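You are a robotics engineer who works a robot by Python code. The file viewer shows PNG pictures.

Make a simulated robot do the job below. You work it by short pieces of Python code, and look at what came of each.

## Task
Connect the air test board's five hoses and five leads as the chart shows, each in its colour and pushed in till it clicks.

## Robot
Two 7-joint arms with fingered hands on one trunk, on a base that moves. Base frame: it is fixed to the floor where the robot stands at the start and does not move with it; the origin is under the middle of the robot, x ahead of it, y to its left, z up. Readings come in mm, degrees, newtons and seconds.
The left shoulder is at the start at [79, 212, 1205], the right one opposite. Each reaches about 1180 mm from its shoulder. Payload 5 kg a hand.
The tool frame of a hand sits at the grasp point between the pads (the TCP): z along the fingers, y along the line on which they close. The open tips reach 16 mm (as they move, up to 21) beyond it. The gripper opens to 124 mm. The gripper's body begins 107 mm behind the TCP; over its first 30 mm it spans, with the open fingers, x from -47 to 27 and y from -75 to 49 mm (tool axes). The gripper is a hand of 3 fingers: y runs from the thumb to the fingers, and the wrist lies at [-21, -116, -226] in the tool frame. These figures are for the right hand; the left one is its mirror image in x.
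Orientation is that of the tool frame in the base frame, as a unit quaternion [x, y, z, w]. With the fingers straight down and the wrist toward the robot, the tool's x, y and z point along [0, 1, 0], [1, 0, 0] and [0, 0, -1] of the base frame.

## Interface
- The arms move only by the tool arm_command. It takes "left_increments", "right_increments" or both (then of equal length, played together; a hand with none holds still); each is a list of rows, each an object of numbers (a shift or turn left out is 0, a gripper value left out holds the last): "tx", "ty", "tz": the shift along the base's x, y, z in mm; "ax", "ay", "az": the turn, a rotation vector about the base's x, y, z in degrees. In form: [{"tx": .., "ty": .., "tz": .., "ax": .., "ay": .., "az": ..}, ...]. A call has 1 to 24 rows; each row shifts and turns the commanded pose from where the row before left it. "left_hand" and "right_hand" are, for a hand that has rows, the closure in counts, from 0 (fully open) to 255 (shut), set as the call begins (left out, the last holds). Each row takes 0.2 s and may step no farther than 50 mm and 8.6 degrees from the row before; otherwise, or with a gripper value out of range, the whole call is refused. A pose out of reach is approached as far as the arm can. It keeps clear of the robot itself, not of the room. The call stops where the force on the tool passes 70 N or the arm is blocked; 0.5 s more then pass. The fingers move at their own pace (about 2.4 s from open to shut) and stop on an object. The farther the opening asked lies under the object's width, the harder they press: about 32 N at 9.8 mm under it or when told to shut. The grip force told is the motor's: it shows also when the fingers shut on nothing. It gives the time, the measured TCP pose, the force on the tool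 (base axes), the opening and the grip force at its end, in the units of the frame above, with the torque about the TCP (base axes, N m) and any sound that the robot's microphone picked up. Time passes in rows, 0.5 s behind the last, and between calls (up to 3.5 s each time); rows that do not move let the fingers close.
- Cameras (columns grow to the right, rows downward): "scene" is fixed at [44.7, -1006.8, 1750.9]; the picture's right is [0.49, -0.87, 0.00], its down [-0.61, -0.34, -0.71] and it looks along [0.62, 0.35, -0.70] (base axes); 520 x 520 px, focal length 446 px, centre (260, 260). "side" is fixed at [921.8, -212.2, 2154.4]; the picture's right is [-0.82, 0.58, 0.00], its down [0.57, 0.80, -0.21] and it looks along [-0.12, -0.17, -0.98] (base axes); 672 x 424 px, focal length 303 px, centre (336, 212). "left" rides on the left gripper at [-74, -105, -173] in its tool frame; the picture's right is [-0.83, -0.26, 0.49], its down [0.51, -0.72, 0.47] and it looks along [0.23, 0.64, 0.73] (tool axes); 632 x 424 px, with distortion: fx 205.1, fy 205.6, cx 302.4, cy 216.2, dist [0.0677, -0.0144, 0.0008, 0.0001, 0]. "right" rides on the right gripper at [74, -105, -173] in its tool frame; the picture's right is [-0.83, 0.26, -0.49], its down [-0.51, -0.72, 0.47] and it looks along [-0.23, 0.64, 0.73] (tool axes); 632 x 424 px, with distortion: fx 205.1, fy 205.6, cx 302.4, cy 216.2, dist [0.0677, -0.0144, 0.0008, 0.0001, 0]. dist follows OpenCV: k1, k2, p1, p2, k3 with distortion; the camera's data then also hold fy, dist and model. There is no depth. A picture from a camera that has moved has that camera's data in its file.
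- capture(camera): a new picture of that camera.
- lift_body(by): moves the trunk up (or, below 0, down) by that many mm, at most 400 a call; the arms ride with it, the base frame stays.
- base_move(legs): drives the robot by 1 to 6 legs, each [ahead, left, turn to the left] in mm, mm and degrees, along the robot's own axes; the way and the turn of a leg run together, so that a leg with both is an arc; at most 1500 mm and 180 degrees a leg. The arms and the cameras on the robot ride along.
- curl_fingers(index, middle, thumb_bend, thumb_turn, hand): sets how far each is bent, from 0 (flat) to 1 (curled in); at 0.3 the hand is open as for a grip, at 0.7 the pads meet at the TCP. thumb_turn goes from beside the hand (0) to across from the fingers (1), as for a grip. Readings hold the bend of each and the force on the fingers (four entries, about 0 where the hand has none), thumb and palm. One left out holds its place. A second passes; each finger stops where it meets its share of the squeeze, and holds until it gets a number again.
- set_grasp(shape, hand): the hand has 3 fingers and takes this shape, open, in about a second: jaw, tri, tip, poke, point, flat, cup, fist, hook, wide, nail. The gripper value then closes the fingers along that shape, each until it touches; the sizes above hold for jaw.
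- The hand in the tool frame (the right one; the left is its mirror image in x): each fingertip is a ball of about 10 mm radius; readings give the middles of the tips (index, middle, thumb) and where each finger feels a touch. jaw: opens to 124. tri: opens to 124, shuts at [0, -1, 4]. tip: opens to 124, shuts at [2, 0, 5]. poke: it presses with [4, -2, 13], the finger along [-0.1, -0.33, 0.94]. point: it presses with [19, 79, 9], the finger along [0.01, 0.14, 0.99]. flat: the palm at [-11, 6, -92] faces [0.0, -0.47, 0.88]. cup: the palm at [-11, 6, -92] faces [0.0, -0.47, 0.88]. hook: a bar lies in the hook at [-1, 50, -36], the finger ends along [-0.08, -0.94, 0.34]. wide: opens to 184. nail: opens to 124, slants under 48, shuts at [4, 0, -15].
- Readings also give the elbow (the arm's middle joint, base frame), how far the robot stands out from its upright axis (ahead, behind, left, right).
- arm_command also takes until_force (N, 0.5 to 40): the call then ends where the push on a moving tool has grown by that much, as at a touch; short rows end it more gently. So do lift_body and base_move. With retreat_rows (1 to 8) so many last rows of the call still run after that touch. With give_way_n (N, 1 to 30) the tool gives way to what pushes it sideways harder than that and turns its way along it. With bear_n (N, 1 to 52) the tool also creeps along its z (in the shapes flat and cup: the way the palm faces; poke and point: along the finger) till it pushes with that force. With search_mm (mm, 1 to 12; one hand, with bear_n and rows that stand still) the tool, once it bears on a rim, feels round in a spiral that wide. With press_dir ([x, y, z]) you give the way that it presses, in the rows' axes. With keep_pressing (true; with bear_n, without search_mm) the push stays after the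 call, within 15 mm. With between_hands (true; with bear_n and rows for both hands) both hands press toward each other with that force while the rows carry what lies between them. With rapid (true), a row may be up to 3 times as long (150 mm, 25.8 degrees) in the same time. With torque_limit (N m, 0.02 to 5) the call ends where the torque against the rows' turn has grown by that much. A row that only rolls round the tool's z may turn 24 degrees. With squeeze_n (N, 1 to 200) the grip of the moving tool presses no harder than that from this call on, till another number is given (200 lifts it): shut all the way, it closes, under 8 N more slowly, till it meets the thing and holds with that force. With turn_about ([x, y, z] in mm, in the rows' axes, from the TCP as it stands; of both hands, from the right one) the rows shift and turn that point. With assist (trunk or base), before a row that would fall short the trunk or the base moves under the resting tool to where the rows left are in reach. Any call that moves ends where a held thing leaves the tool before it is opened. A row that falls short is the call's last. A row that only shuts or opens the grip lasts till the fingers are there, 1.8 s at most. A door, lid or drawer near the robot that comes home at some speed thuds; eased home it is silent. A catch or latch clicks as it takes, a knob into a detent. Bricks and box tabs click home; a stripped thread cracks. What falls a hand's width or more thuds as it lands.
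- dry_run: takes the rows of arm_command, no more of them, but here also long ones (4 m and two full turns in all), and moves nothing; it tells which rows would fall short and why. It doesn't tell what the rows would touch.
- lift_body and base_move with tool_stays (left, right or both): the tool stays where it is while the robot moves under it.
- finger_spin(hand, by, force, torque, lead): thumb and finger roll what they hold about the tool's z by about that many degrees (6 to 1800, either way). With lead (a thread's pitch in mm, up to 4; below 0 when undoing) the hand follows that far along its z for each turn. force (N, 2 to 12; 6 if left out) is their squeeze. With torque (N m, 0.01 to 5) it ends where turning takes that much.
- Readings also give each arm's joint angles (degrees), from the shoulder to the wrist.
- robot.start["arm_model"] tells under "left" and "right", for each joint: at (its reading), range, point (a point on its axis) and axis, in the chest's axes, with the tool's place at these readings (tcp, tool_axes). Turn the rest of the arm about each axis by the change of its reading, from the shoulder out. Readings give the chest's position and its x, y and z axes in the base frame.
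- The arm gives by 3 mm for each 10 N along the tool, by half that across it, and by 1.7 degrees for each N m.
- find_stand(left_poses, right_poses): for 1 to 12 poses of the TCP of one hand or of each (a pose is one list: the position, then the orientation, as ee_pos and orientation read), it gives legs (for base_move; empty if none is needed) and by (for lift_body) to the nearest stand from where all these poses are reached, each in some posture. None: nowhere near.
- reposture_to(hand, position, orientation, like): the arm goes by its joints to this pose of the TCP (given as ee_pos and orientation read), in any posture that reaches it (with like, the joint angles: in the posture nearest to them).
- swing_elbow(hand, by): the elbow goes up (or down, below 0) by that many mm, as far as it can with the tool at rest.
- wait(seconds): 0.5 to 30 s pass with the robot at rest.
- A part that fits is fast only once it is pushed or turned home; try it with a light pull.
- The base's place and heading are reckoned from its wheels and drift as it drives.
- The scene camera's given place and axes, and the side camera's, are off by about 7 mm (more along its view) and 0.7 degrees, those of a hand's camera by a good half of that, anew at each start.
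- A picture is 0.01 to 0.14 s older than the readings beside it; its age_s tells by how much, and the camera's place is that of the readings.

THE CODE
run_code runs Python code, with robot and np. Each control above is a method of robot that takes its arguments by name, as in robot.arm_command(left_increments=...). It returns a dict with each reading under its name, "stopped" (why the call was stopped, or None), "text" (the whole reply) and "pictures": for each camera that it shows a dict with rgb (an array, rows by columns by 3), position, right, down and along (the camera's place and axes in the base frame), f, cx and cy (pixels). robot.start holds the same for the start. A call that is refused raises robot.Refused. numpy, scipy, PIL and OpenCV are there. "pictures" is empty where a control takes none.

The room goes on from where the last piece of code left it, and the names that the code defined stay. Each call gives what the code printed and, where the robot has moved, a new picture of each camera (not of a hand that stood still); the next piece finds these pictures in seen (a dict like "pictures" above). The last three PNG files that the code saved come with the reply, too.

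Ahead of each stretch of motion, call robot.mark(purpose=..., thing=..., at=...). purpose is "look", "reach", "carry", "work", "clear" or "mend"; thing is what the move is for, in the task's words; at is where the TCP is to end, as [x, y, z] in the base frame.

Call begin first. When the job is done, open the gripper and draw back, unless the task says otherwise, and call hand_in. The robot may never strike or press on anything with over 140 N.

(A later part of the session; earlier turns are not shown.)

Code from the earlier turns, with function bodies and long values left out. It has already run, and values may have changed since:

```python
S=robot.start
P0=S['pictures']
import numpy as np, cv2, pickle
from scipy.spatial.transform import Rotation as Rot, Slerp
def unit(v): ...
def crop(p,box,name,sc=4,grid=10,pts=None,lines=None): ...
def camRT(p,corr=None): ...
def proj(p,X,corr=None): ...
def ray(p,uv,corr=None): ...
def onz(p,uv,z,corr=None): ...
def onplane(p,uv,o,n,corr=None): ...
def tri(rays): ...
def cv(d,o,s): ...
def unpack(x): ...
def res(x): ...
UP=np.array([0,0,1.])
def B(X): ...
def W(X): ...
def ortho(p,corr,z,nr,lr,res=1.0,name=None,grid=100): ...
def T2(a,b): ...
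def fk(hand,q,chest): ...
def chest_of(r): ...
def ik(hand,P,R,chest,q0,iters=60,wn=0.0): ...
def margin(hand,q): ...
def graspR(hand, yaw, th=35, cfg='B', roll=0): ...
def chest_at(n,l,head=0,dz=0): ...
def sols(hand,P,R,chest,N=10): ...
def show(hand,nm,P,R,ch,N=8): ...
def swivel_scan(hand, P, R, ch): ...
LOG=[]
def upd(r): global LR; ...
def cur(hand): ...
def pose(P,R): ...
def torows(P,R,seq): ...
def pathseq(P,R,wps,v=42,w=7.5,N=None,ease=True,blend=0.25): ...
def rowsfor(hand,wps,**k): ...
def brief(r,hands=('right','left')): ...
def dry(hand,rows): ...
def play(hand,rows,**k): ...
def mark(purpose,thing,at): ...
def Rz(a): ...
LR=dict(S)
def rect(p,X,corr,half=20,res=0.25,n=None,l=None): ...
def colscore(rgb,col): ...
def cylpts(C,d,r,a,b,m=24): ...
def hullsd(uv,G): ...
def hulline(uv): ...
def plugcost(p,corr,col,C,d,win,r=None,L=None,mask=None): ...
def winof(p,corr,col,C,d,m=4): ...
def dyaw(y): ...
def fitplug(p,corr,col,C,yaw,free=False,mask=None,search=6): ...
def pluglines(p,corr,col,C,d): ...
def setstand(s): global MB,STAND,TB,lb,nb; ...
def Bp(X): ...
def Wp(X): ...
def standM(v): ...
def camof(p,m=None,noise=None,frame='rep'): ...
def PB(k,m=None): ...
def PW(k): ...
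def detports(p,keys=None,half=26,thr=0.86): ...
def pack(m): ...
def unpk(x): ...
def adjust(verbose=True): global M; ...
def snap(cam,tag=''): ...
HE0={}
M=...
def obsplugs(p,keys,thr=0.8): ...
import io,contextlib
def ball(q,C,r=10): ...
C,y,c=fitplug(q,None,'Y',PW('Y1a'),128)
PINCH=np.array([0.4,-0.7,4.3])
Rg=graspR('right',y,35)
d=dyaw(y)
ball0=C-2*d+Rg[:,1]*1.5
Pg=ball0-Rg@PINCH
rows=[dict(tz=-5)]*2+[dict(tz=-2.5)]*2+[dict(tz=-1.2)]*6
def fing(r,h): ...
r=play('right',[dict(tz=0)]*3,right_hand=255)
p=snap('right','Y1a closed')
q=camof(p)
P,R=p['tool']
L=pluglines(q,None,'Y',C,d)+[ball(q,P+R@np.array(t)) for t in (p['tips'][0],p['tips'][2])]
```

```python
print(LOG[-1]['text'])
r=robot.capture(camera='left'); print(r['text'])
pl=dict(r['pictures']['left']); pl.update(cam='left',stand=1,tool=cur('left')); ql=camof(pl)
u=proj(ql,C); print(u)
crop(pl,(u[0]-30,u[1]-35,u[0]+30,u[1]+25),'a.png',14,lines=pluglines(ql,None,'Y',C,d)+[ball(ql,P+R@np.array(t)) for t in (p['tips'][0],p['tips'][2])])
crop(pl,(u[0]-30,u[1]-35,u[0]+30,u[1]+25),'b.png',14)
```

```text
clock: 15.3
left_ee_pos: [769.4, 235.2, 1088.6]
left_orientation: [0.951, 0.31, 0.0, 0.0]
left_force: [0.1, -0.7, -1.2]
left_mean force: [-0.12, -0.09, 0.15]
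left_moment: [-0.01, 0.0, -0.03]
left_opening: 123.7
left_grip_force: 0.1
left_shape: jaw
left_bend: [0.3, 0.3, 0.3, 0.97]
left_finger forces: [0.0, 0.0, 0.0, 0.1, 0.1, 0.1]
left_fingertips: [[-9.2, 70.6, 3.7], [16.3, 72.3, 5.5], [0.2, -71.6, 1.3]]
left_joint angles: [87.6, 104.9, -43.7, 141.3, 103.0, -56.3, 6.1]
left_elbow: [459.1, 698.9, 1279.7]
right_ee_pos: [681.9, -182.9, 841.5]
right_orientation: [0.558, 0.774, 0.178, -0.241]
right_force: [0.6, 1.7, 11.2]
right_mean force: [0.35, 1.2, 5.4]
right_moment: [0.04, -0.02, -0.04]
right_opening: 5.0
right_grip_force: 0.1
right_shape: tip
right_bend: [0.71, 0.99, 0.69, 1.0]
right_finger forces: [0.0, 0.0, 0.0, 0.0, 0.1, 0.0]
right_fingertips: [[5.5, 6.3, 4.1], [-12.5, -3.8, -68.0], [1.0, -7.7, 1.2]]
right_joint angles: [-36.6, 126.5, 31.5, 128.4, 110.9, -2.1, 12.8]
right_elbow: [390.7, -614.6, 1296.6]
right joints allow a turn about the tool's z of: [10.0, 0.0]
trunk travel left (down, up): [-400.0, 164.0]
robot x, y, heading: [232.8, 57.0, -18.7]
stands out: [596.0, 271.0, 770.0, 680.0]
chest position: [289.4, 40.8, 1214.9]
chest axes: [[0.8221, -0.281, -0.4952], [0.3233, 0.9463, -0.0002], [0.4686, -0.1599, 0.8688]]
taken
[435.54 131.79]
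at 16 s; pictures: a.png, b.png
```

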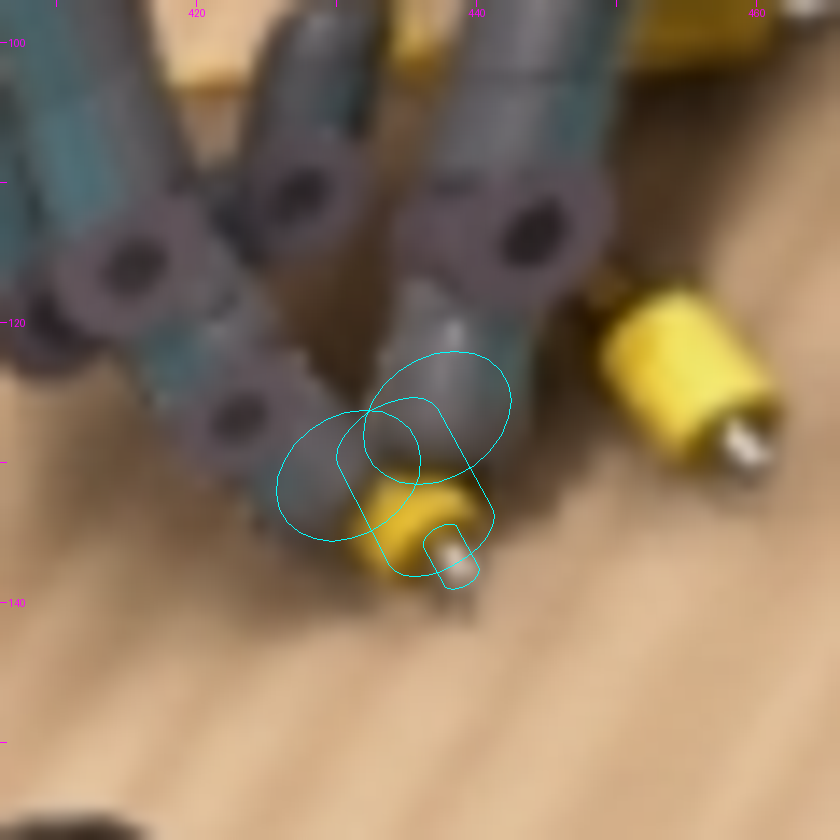

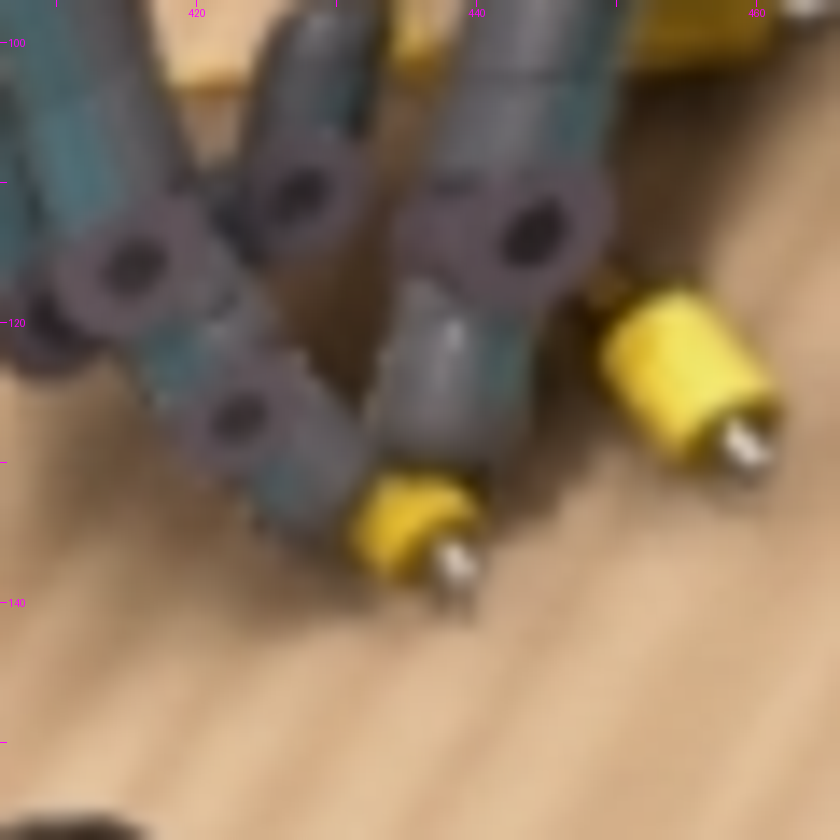

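```python
r=upd(robot.wait(seconds=0.5)); brief(r,('right',)); fing(r,'right'); print([k for k in r if k not in S])
```

```text
stopped: None | t 16.3
  right B [703.53  52.81 841.7 ] F [ 1.72 -2.47 10.6 ] open 4.3 grip 4.5 q [-36.5, 126.4, 31.6, 128.3, 110.9, -2.4, 12.7] el [ 569. -450. 1296.]
   ['left_mean force: [-0.22, 0.17, -0.29]', 'right_mean force: [0.07, -2.6, 11.24]', 'right_touch: [[0.0, 2.6, 8.2], -, [-1.2, -4.1, 8.3]]']
  tips [[3.3, 7.3, 4.4], [-13.5, -3.6, -59.7], [1.5, -8.5, 2.2]] ff [3.3, 0.0, 0.1, 0.0, 10.5, 0.1] bend [0.7, 0.95, 0.72, 1.0] mom [ 0.02  0.04 -0.01]
['left_mean force', 'right_mean force', 'right_touch']
at 16 s; pictures: scene, side
```

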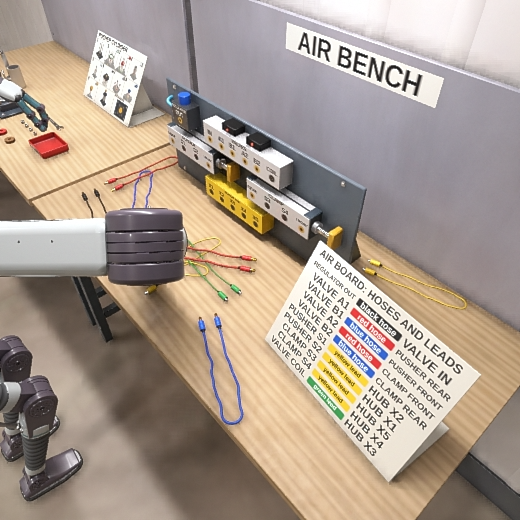

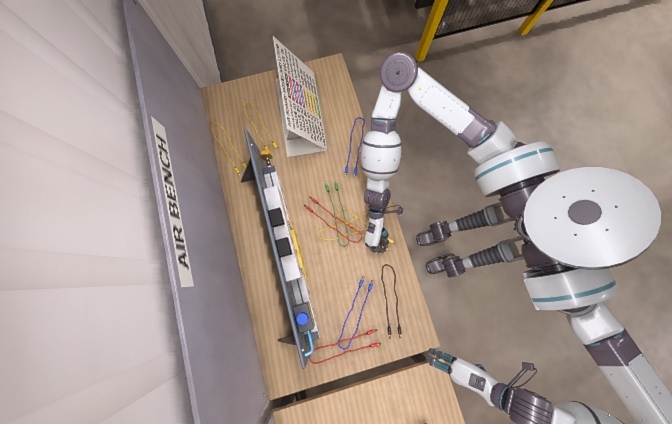

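```python
P,R=cur('right')
Rg=graspR('right',128,30)
mark('mend','yellow lead',P+UP*35)
r=play('right',rowsfor('right',[(P+UP*35,Rg)],v=14),right_hand=200)
r=upd(robot.set_grasp(shape='nail',hand='right')); fing(r,'right')
r=play('right',[dict(tz=0)]*2,right_hand=200); fing(r,'right')
p=snap('right','nail open'); q=camof(p); P,R=p['tool']
L=pluglines(q,None,'Y',C,d)+[ball(q,P+R@np.array(t)) for t in (p['tips'][0],p['tips'][2])]
crop(p,(250,215,350,325),'a.png',9,lines=L)
pl=snap('left','nail open'); ql=camof(pl); u=proj(ql,P)
crop(pl,(u[0]-30,u[1]-30,u[0]+30,u[1]+30),'b.png',14,lines=[ball(ql,P+R@np.array(t)) for t in (p['tips'][0],p['tips'][2])])
```

```text
stopped: None | t 17.7
  right B [704.56  51.69 872.5 ] F [-0.28 -0.42  0.5 ] open 25.0 grip 0.1 q [-23.3, 137.1, 19.3, 132.0, 114.4, 6.3, 15.1] el [ 589. -391. 1388.]
   ["right joints allow a turn about the tool's z of: [0.0, 0.0]"]
  tips [[0.7, 66.5, 4.0], [-13.3, -3.7, -56.8], [-1.0, -71.2, 2.6]] ff [0.1, 0.0, 0.1, 0.0, 0.1, 0.0] bend [0.32, 0.93, 0.3, 0.97] mom [-0.    0.01  0.02]
stopped: None | t 21.1
  right B [704.53  51.79 872.1 ] F [0.19 0.07 1.2 ] open 27.6 grip 0.0 q [-23.4, 137.0, 19.3, 132.0, 114.4, 6.2, 15.1] el [ 589. -391. 1388.]
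   ['left_mean force: [-0.08, -0.05, -0.15]', 'right_mean force: [0.12, 0.05, -0.09]', "right joints allow a turn about the tool's z of: [0.0, 0.0]"]
  tips [[4.7, 23.2, -15.0], [-13.3, -3.7, -56.8], [3.1, -24.0, -15.1]] ff [0.1, 0.0, 0.0, 0.0, 0.0, 0.0] bend [0.71, 0.93, 0.5, 1.0] mom [ 0.01  0.01 -0.02]
at 21 s; pictures: scene, right, side, a.png, b.png
```

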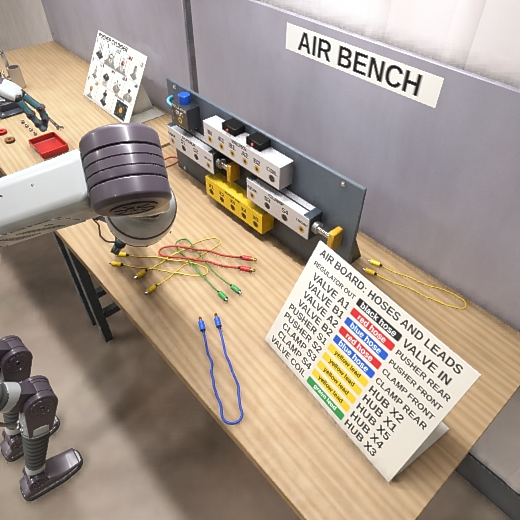

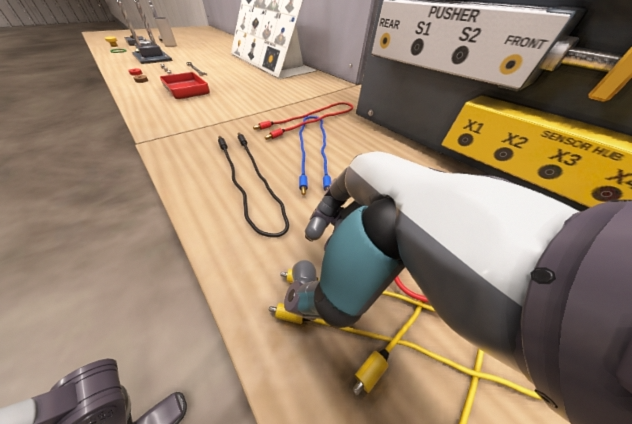

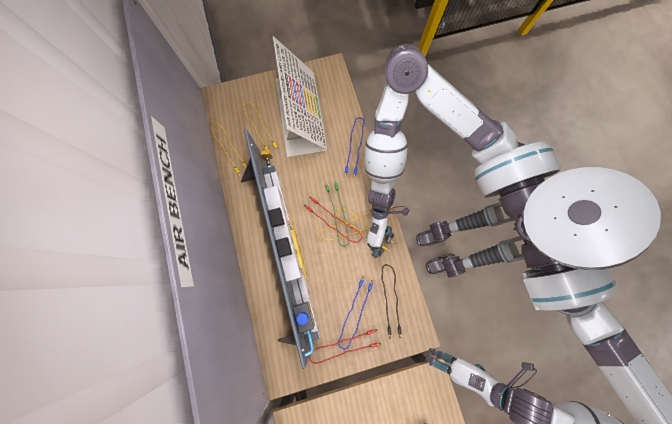

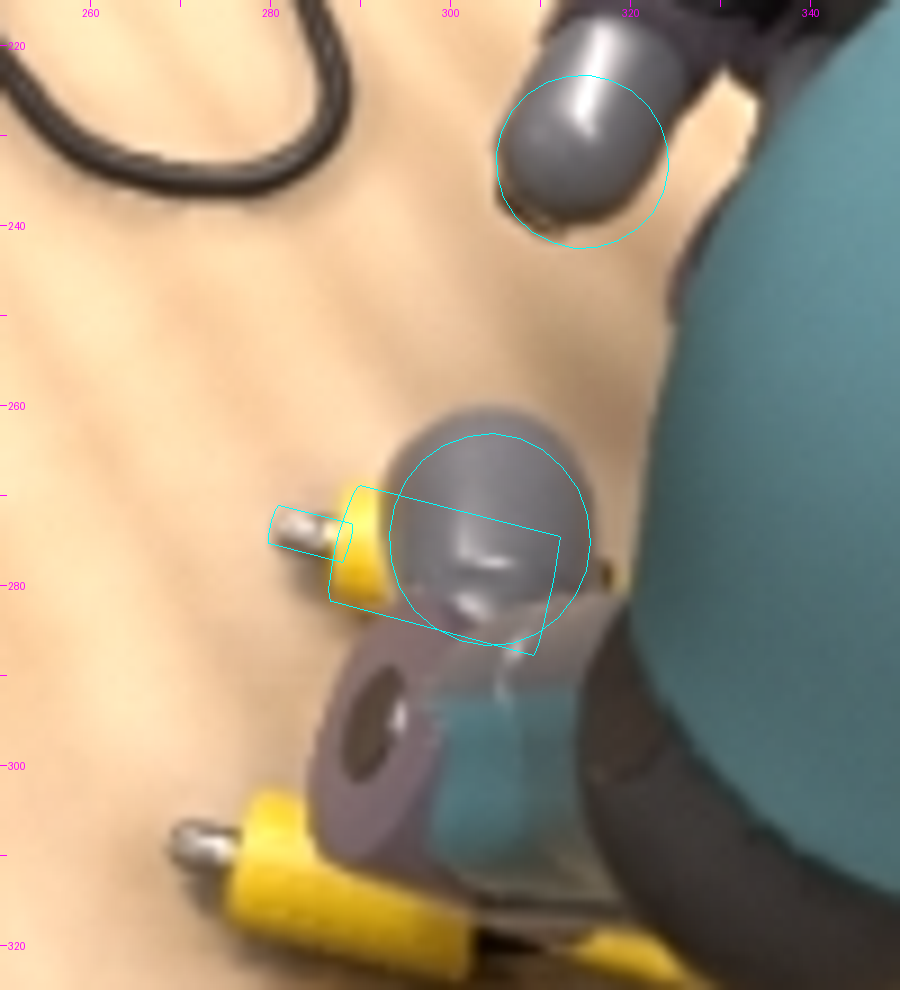

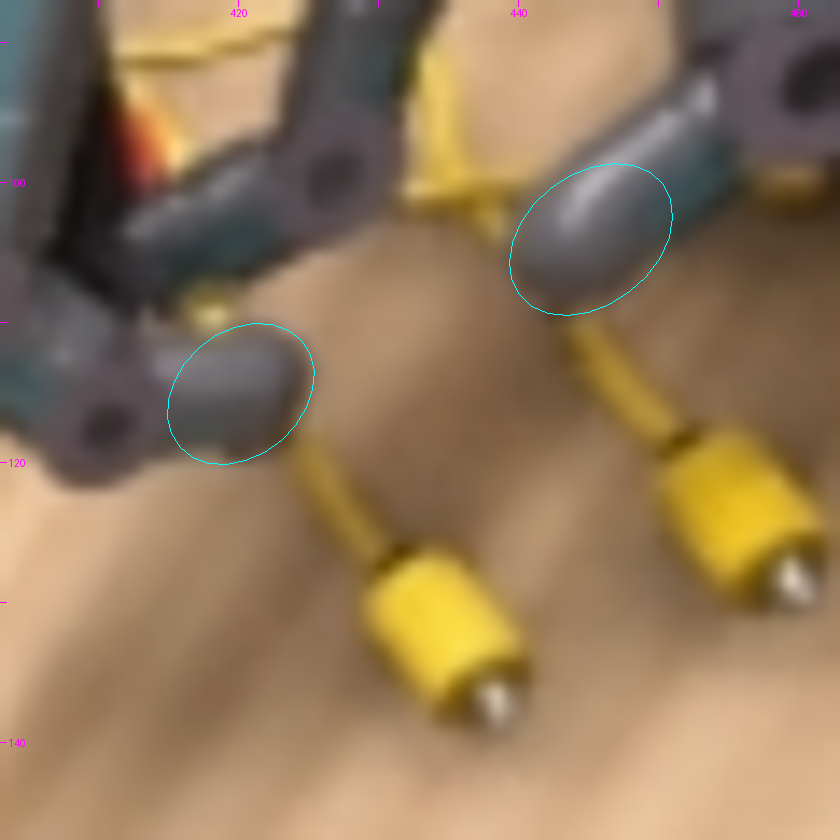

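```python
crop(pl,(375,55,485,145),'b.png',11)
def toolpt(q,uv,x):
    return R.T@(onplane(q,np.array(uv,float),P+R[:,0]*x,R[:,0])-P)
for nm,uv,x in (('idx DIP',(410.5,117.5),15),('mid DIP',(427,99.8),-4),('thumb IP',(461,92.5),14),('idx tip',(420,115),4.7),('th tip',(445,104),3.1)):
    t=toolpt(ql,uv,x); print(nm,t)
crop(p,(270,170,390,340),'a.png',7)
```

```text
idx DIP [ 15.    43.16 -20.48]
mid DIP [ -4.     4.35 -38.27]
thumb IP [ 14.   -49.14 -25.68]
idx tip [  4.7   23.39 -15.5 ]
th tip [  3.1  -23.8  -15.54]
at 21 s; pictures: b.png, a.png
```

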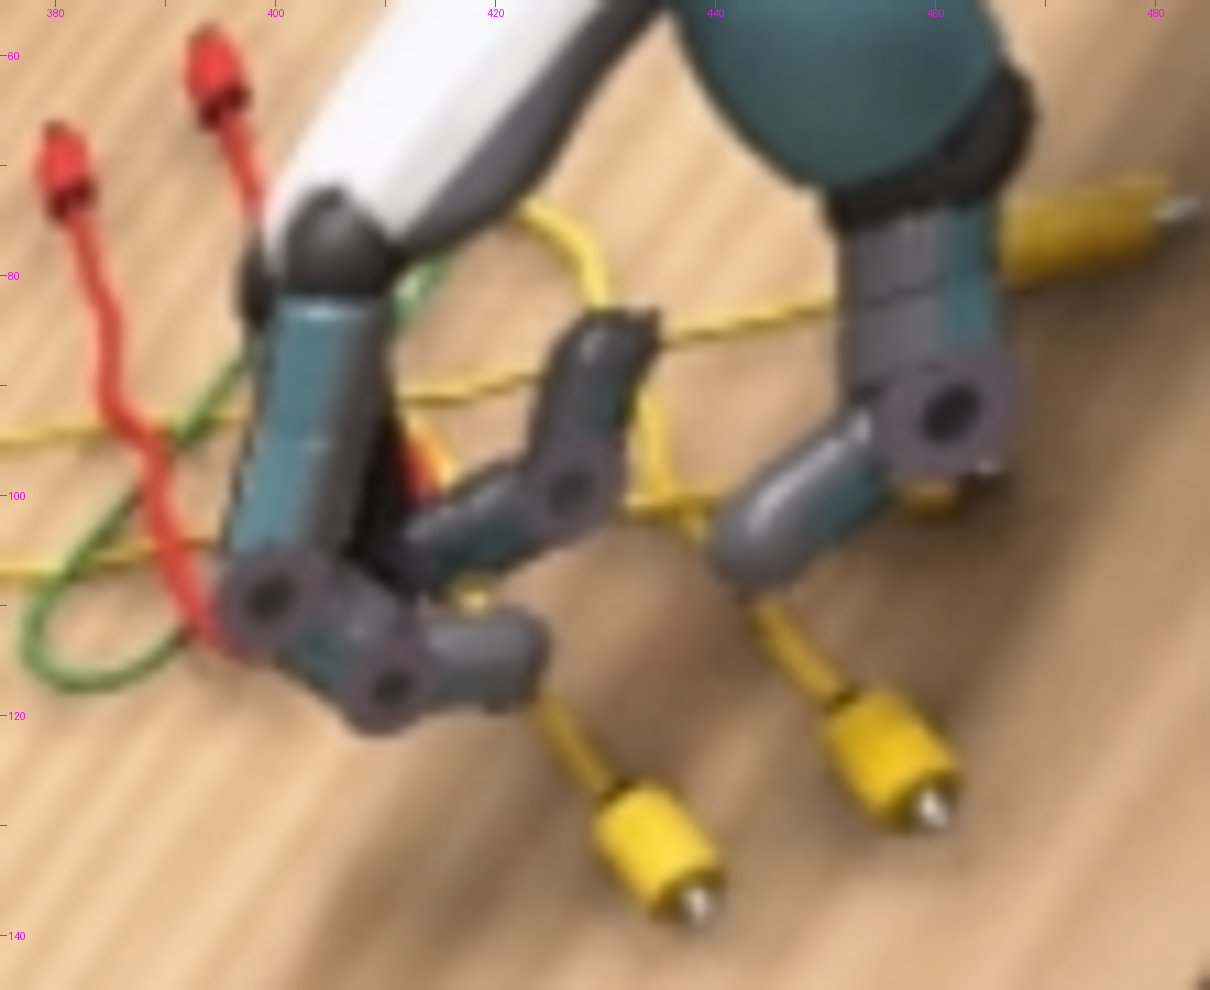

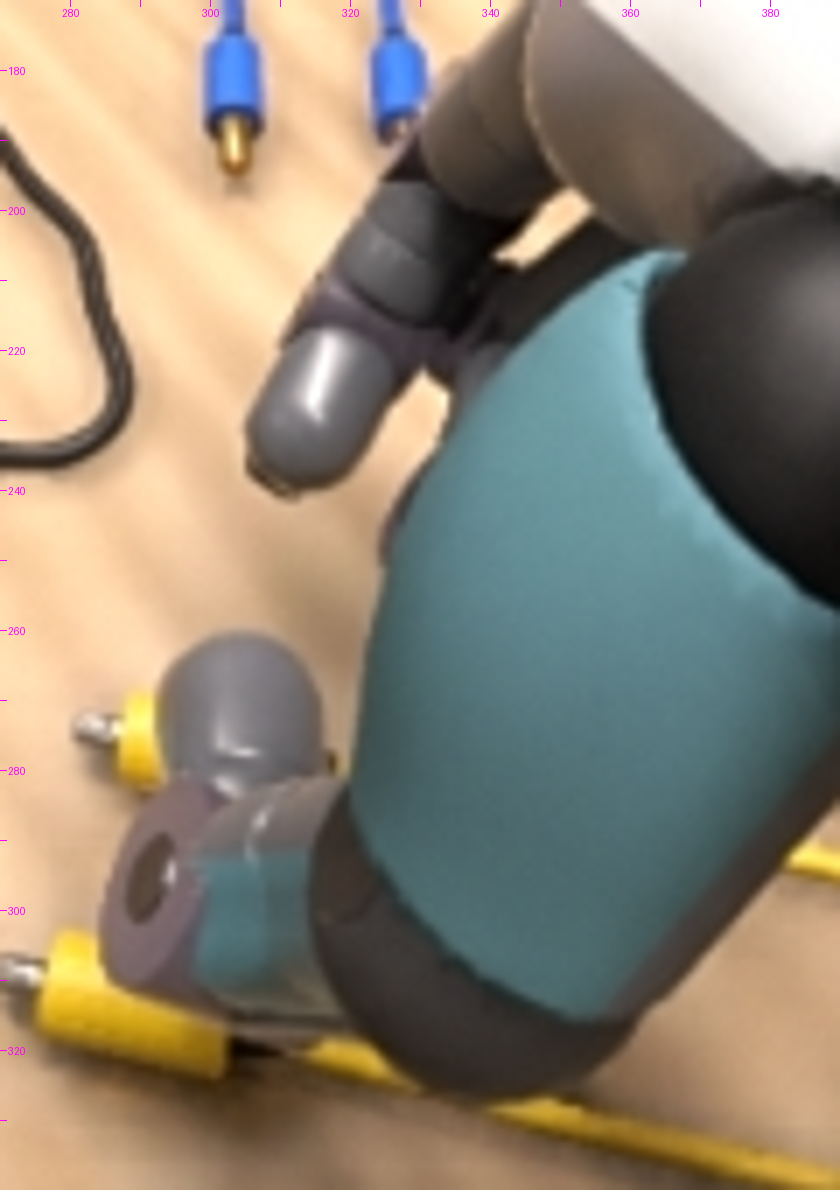

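```python
a=toolpt(ql,(427,99.8),-14); b=toolpt(ql,(414,104.8),-14); print('mid link dir',unit(b-a),'idx PIP',toolpt(ql,(399.5,109.7),18),'idx MCP',toolpt(ql,(405.5,77),28))
p['obs']=detports(p); pl['obs']=detports(pl)
with contextlib.redirect_stdout(io.StringIO()): pl['obs'].update(obsplugs(pl,['Y1a','Y1b']))
TIPOBS=[('right',np.array([3.1,-24.0,-15.1]),np.array([304.25,272.4])),('right',np.array([4.7,23.2,-15.0]),np.array([313.7,231.5]))]
def tipres(m):
    r=[]
    for c,X,uv in TIPOBS:
        h=m['he'][c]; Rc=HE0[c][1]@Rot.from_rotvec(np.radians(h[3:])).as_matrix()
        q=dict(P0[c]); q.update(position=HE0[c][0]+h[:3],right=Rc[:,0],down=Rc[:,1],along=Rc[:,2]); r+=list((proj(q,X)-uv)/0.7)
    return r
PRI=[tipres]; adjust(); print(tipres(M),PB('Y1a'),PB('Y1b'))
NAIL=np.array([3.9,-0.4,-15.])
Rg=graspR('right',128,27); d=dyaw(128); C=PW('Y1a')
b0=C-2*d; b0[2]=839; Pg=b0-Rg@NAIL
rows=rowsfor('right',[(Pg-32*d+UP*22,Rg),(Pg-32*d,Rg),(Pg,Rg)],v=9,blend=0.2)
mark('reach','yellow lead',Pg)
r=play('right',rows,until_force=6); fing(r,'right')
p=snap('right','nail at Y1a'); q=camof(p); P,R=p['tool']
crop(p,(250,215,350,325),'a.png',9,lines=pluglines(q,None,'Y',C,d))
pl=snap('left','nail at Y1a'); ql=camof(pl); u=proj(ql,P)
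crop(pl,(u[0]-40,u[1]-45,u[0]+40,u[1]+25),'b.png',12)
```

```text
mid link dir [-0.    1.   -0.08] idx PIP [ 18.    60.59 -46.26] idx MCP [  28.     39.11 -100.72]
rms 0.71 he {'left': array([ 0.87,  0.36,  0.92, -0.03, -0.12, -0.09]), 'right': array([-0.03, -0.03, -0.93,  0.02,  0.03, -0.17])} stand {0: array([-19.36,   0.62,  -0.06]), 1: array([-19.38,  -2.97,  -4.67])} z [1082.91  982.91  882.69] [830.01]
   left st1 24 noise [ 0.08  0.72 -0.05 -0.    0.04  0.08] bad []
   right st1 31 noise [-0.19  0.06  0.46 -0.01  0.    0.02] bad []
   right preY1a 12 noise [ 0.28 -0.23  0.45 -0.04 -0.12 -0.03] bad [('B1a', np.float64(4.8)), ('B1b', np.float64(4.5))]
   right Y1a+18 8 noise [-0.01 -0.39  0.91 -0.15 -0.14 -0.02] bad []
   right nail open 8 noise [ 0.11  0.28  0.64 -0.13 -0.08  0.06] bad []
   left nail open 19 noise [ 0.28  0.54 -0.18  0.04  0.01  0.06] bad [('Y1a', np.float64(3.2))]
[np.float64(-0.0019686199681245853), np.float64(3.371438007476562), np.float64(1.2284028778762897), np.float64(2.068011905083438)] [697.08  49.81 830.01] [666.76  24.56 830.01]
stopped: None | t 25.2
  right B [698.43  56.81 825.  ] F [-0.41 -0.35  1.4 ] open 27.1 grip 0.1 q [-27.4, 144.0, 16.3, 131.3, 126.1, 14.7, 2.1] el [ 631. -350. 1386.]
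   ["right joints allow a turn about the tool's z of: [0.0, -10.0]"]
  tips [[4.3, 24.0, -13.6], [-13.3, -3.7, -56.8], [2.5, -25.5, -16.2]] ff [0.0, 0.0, 0.0, 0.0, 0.1, 0.0] bend [0.71, 0.93, 0.5, 1.0] mom [-0.02 -0.03  0.01]
at 25 s; pictures: scene, right, side, a.png, b.png
```

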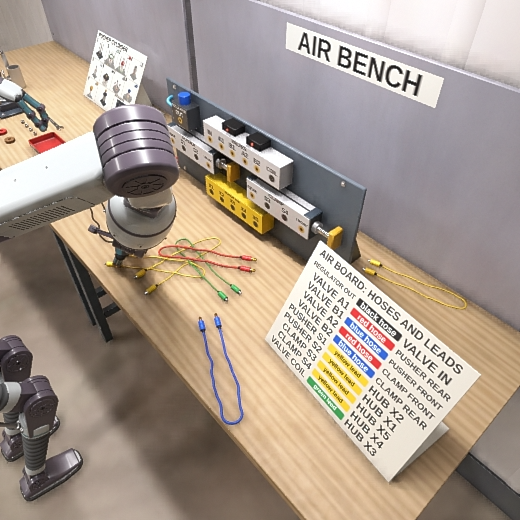

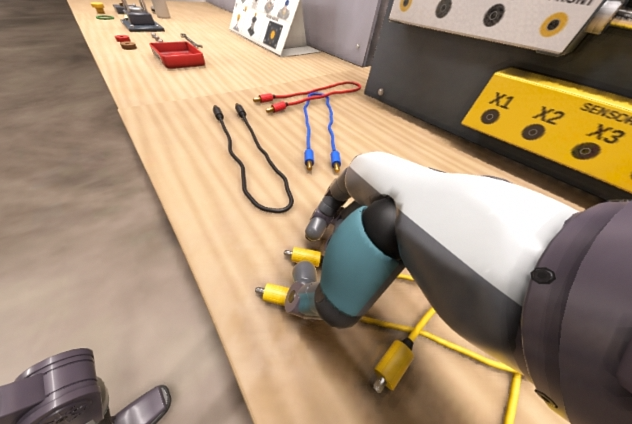

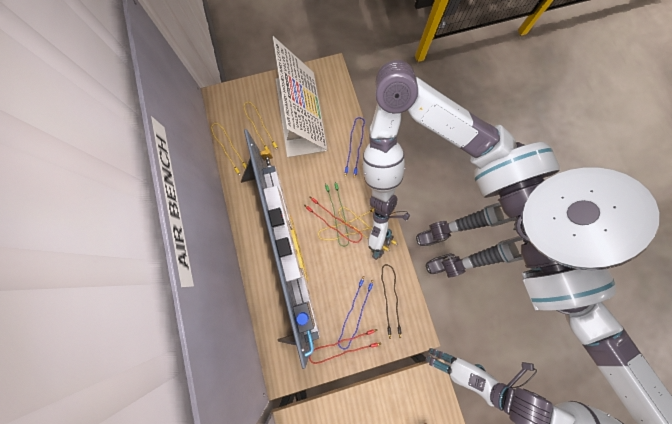

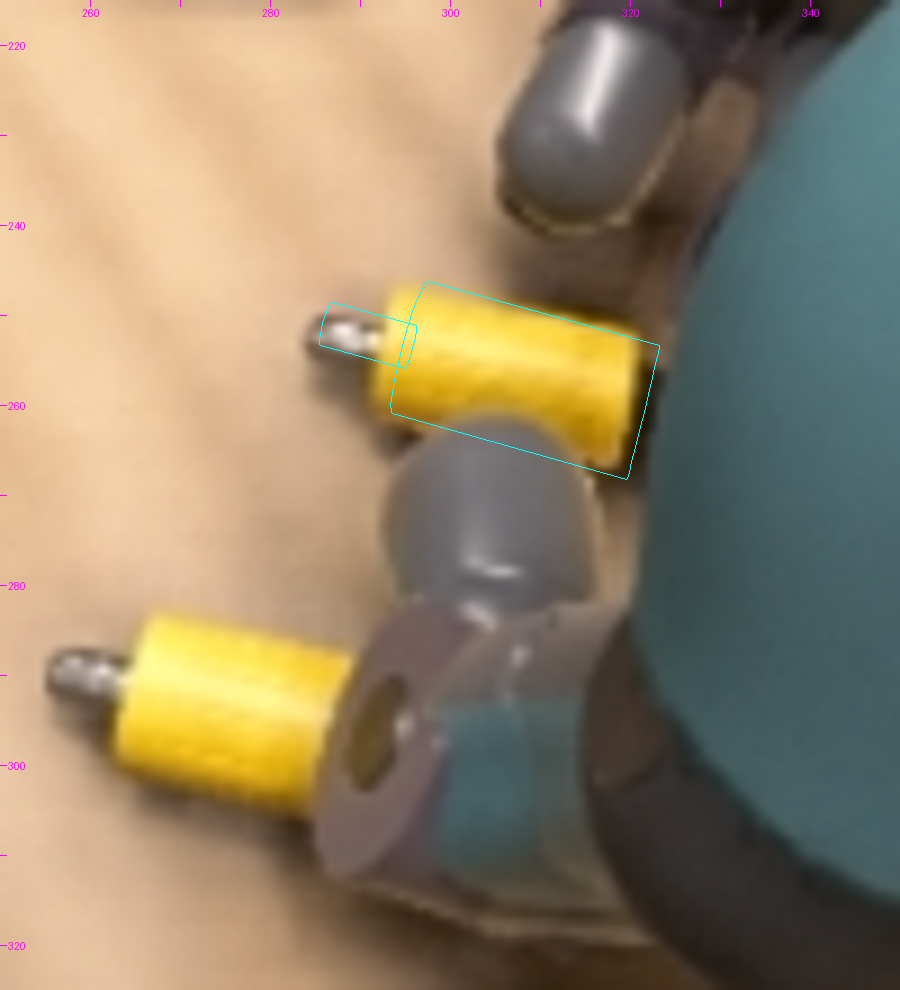

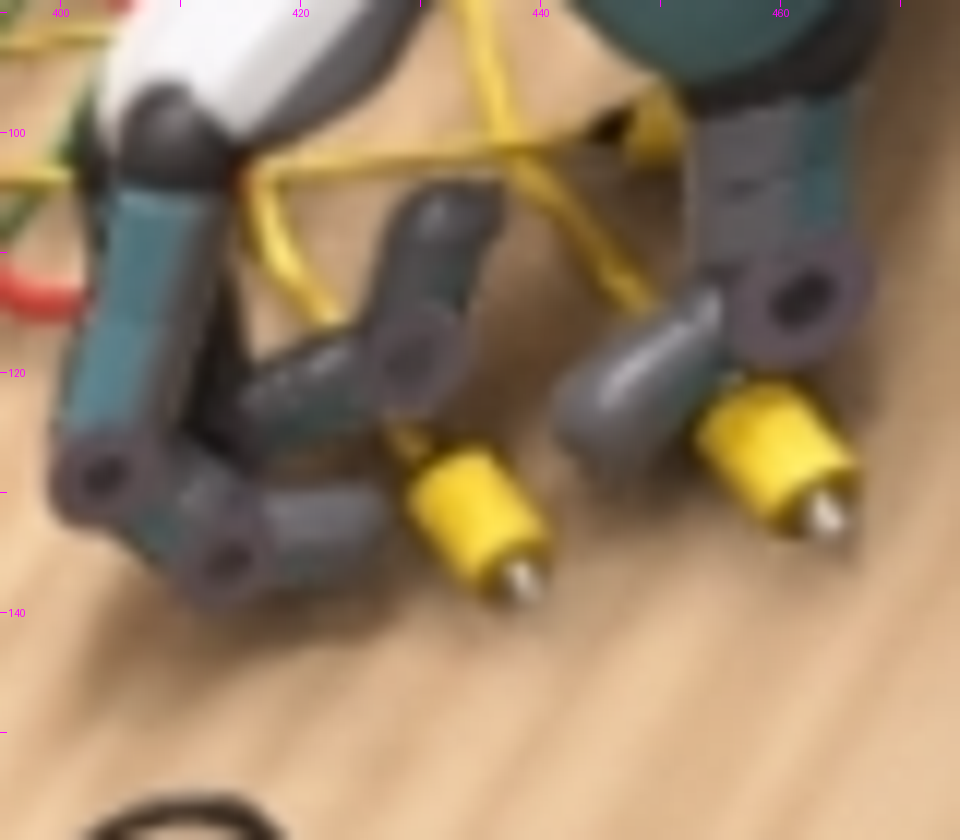

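```python
def tipsB(h):
    P,R=cur(h); return [np.round(Bp(P+R@np.array(t)),1).tolist() for t in LR[h+'_fingertips']]
r=play('right',[dict(tz=0)]*4,bear_n=3,press_dir=[0,0,-1]); fing(r,'right'); print(tipsB('right'))
pl=snap('left','nail down'); crop(pl,(u[0]-40,u[1]-45,u[0]+40,u[1]+25),'a.png',10)
r=play('right',[dict(tz=0)]*6,right_hand=255,squeeze_n=5,bear_n=3,press_dir=[0,0,-1]); fing(r,'right'); print(tipsB('right'))
pl=snap('left','nail shut'); crop(pl,(u[0]-40,u[1]-45,u[0]+40,u[1]+25),'b.png',10)
p=snap('right','nail shut'); crop(p,(250,215,350,325),'c.png',9)
```

```text
stopped: None | t 26.3
  right B [698.54  55.89 823.1 ] F [ 0.7  -0.18  0.4 ] open 27.3 grip 0.1 q [-27.7, 143.9, 16.4, 131.2, 126.0, 14.6, 2.2] el [ 633. -348. 1386.]
   ['left_mean force: [0.18, 0.07, 0.13]', 'right_mean force: [0.29, -0.52, 1.28]', 'right_touch: [-, -, [4.6, -41.7, -9.7]]', "right joints allow a turn about the tool's z of: [0.0, -10.0]"]
  tips [[4.3, 24.0, -13.6], [-13.3, -3.7, -56.8], [3.3, -24.1, -15.9]] ff [0.1, 0.0, 0.0, 0.0, 0.7, 0.1] bend [0.71, 0.93, 0.5, 1.0] mom [-0.04  0.03  0.03]
[[715.9, 64.2, 837.1], [716.1, 19.4, 867.6], [679.3, 33.0, 838.9]]
stopped: None | t 29.6
  right B [698.52  55.35 821.6 ] F [ 0.08 -1.14  3.1 ] open 5.6 grip 5.1 q [-27.7, 143.9, 16.3, 131.2, 125.9, 14.9, 2.1] el [ 636. -347. 1382.]
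   ['left_mean force: [0.15, -0.39, 0.24]', 'right_mean force: [0.16, -0.38, 3.19]', 'right_touch: [[-0.3, 4.8, -6.5], -, [-1.0, -9.8, -6.3]]', "right joints allow a turn about the tool's z of: [0.0, -10.0]"]
  tips [[6.0, 12.3, -13.5], [-12.8, -2.9, -68.8], [3.8, -17.0, -16.8]] ff [6.6, 0.0, 0.0, 0.0, 6.6, 0.0] bend [0.74, 1.0, 0.5, 1.0] mom [-0.04  0.01 -0.01]
[[705.7, 57.7, 836.3], [719.7, 15.3, 877.0], [684.8, 36.8, 838.3]]
at 30 s; pictures: scene, right, side, a.png, b.png, c.png
```

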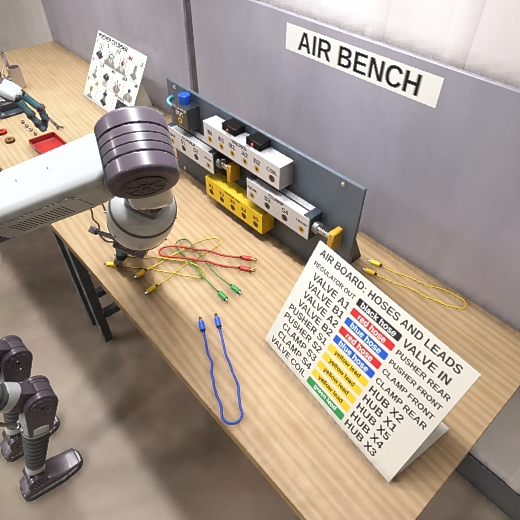

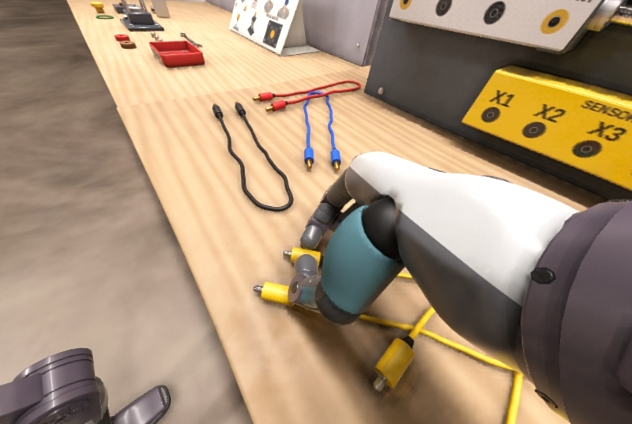

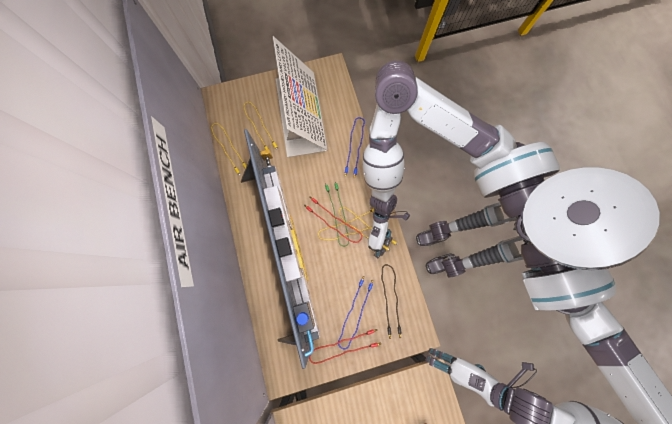

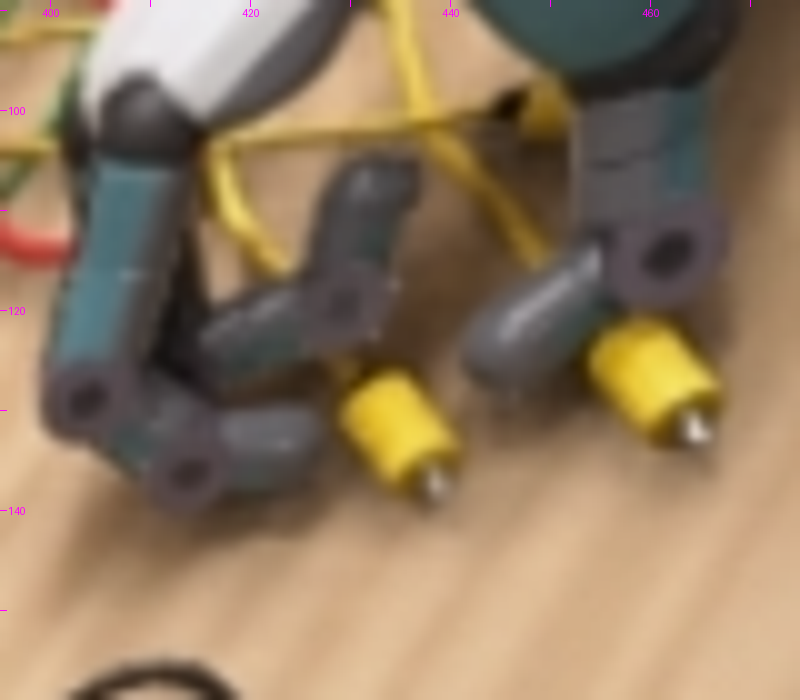

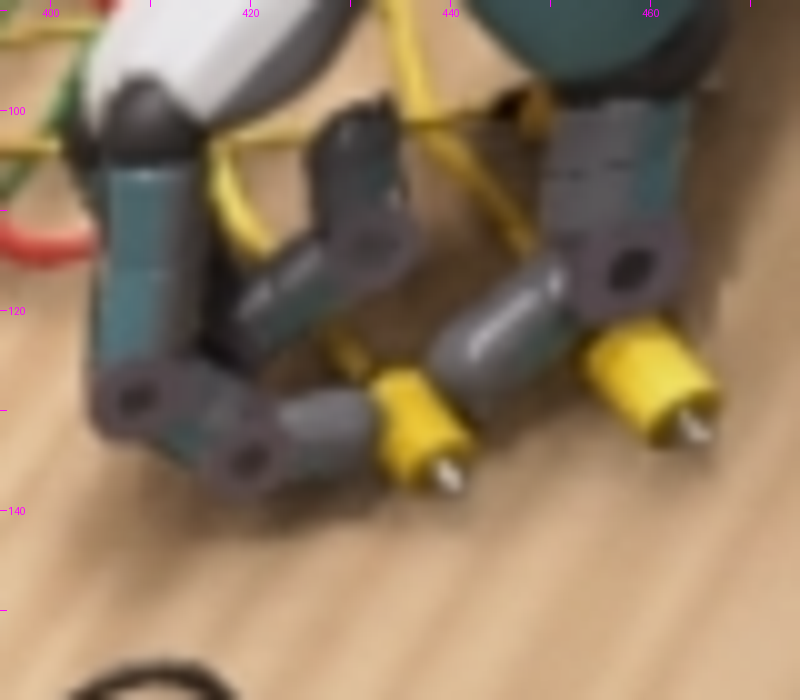

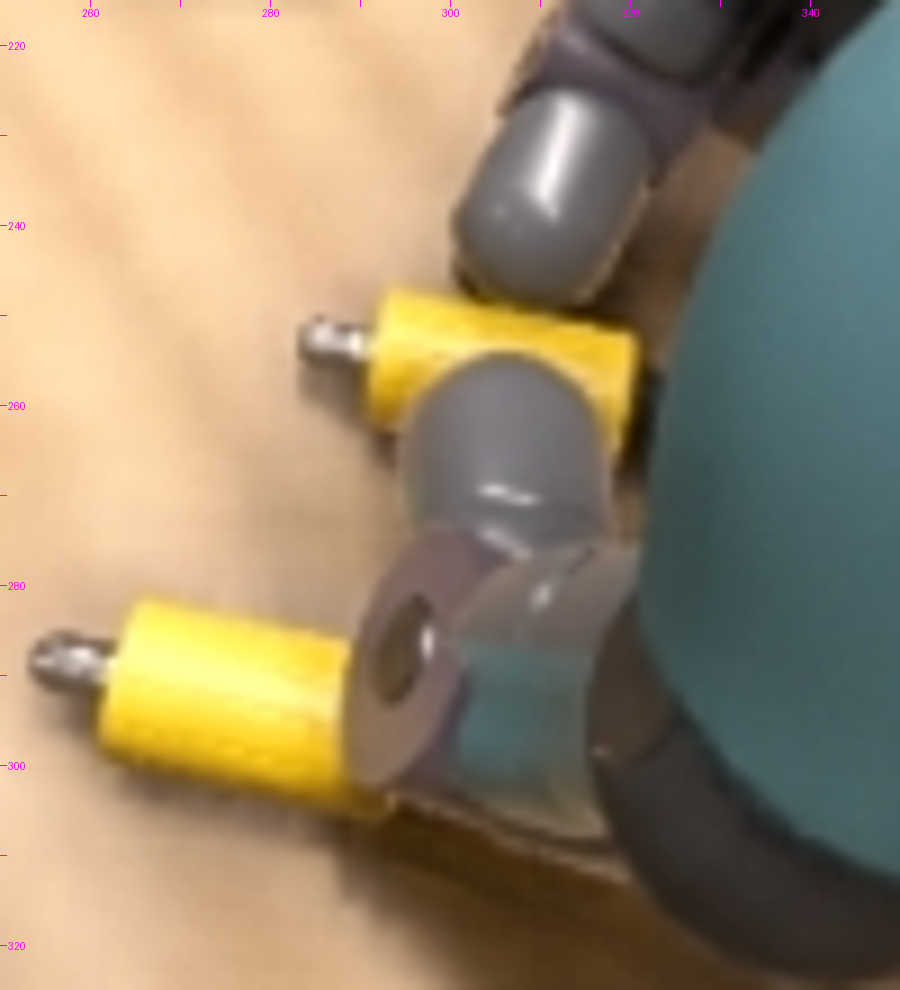

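```python
def touchB(h):
    P,R=cur(h); t=LR.get(h+'_touch'); return [np.round(Bp(P+R@np.array(x)),1).tolist() if isinstance(x,(list,tuple)) else None for x in t] if t else None
print(LR['right_touch'])
r=play('right',[dict(tz=0)]*2+[dict(tz=-1.2)]*7,right_hand=205,until_force=8); fing(r,'right'); print(tipsB('right'))
r=play('right',[dict(tz=0)]*6,right_hand=255,squeeze_n=5,bear_n=4,press_dir=[0,0,-1]); fing(r,'right'); print(tipsB('right'))
pl=snap('left','nail shut'); crop(pl,(u[0]-40,u[1]-45,u[0]+40,u[1]+25),'b.png',10)
p=snap('right','nail shut'); crop(p,(250,215,350,325),'c.png',9)
```

```text
[[-0.3, 4.8, -6.5], None, [-1.0, -9.8, -6.3]]
stopped: stopped in row 6 (right hand): the force on the tool changed by as much as was asked; the commanded pose now lies on the row's line, as far along as the tool got | t 32.1
  right B [699.26  56.25 820.4 ] F [-0.2   0.57  1.4 ] open 26.5 grip 0.1 q [-28.4, 142.5, 17.6, 131.0, 129.7, 13.2, -2.4] el [ 629. -355. 1378.]
   ['right_touch: [-, -, [-0.9, -48.2, -12.5]]', "right joints allow a turn about the tool's z of: [0.0, -10.0]", "stopped in row 6 (right hand): the force on the tool changed by as much as was asked; the commanded pose now lies on the row's line, as far along as the tool got"]
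  tips [[6.2, 21.9, -13.4], [-13.2, -3.6, -57.0], [3.6, -24.6, -16.8]] ff [0.1, 0.0, 0.1, 0.0, 0.9, 0.0] bend [0.72, 0.93, 0.5, 1.0] mom [-0.05  0.   -0.03]
[[713.9, 64.7, 835.1], [717.0, 19.8, 865.1], [679.8, 32.9, 837.1]]
stopped: None | t 35.1
  right B [699.4   55.56 819.1 ] F [ 0.04 -0.41  3.9 ] open 5.3 grip 5.3 q [-28.5, 142.6, 17.5, 131.0, 129.6, 13.4, -2.4] el [ 629. -355. 1378.]
   ['left_mean force: [0.01, 0.08, -0.02]', 'right_mean force: [0.06, -0.49, 3.55]', 'right_touch: [[0.9, 4.3, -7.5], -, [1.8, -12.7, -8.8]]', "right joints allow a turn about the tool's z of: [0.0, -10.0]"]
  tips [[5.9, 11.1, -14.1], [-12.5, -4.1, -69.1], [3.4, -16.7, -15.9]] ff [6.8, 0.0, 0.0, 0.1, 8.3, 0.0] bend [0.74, 1.0, 0.5, 1.0] mom [-0.06  0.05 -0.01]
[[705.9, 56.9, 834.3], [719.9, 15.1, 875.0], [686.0, 37.3, 834.9]]
at 35 s; pictures: scene, side, b.png, c.png
```

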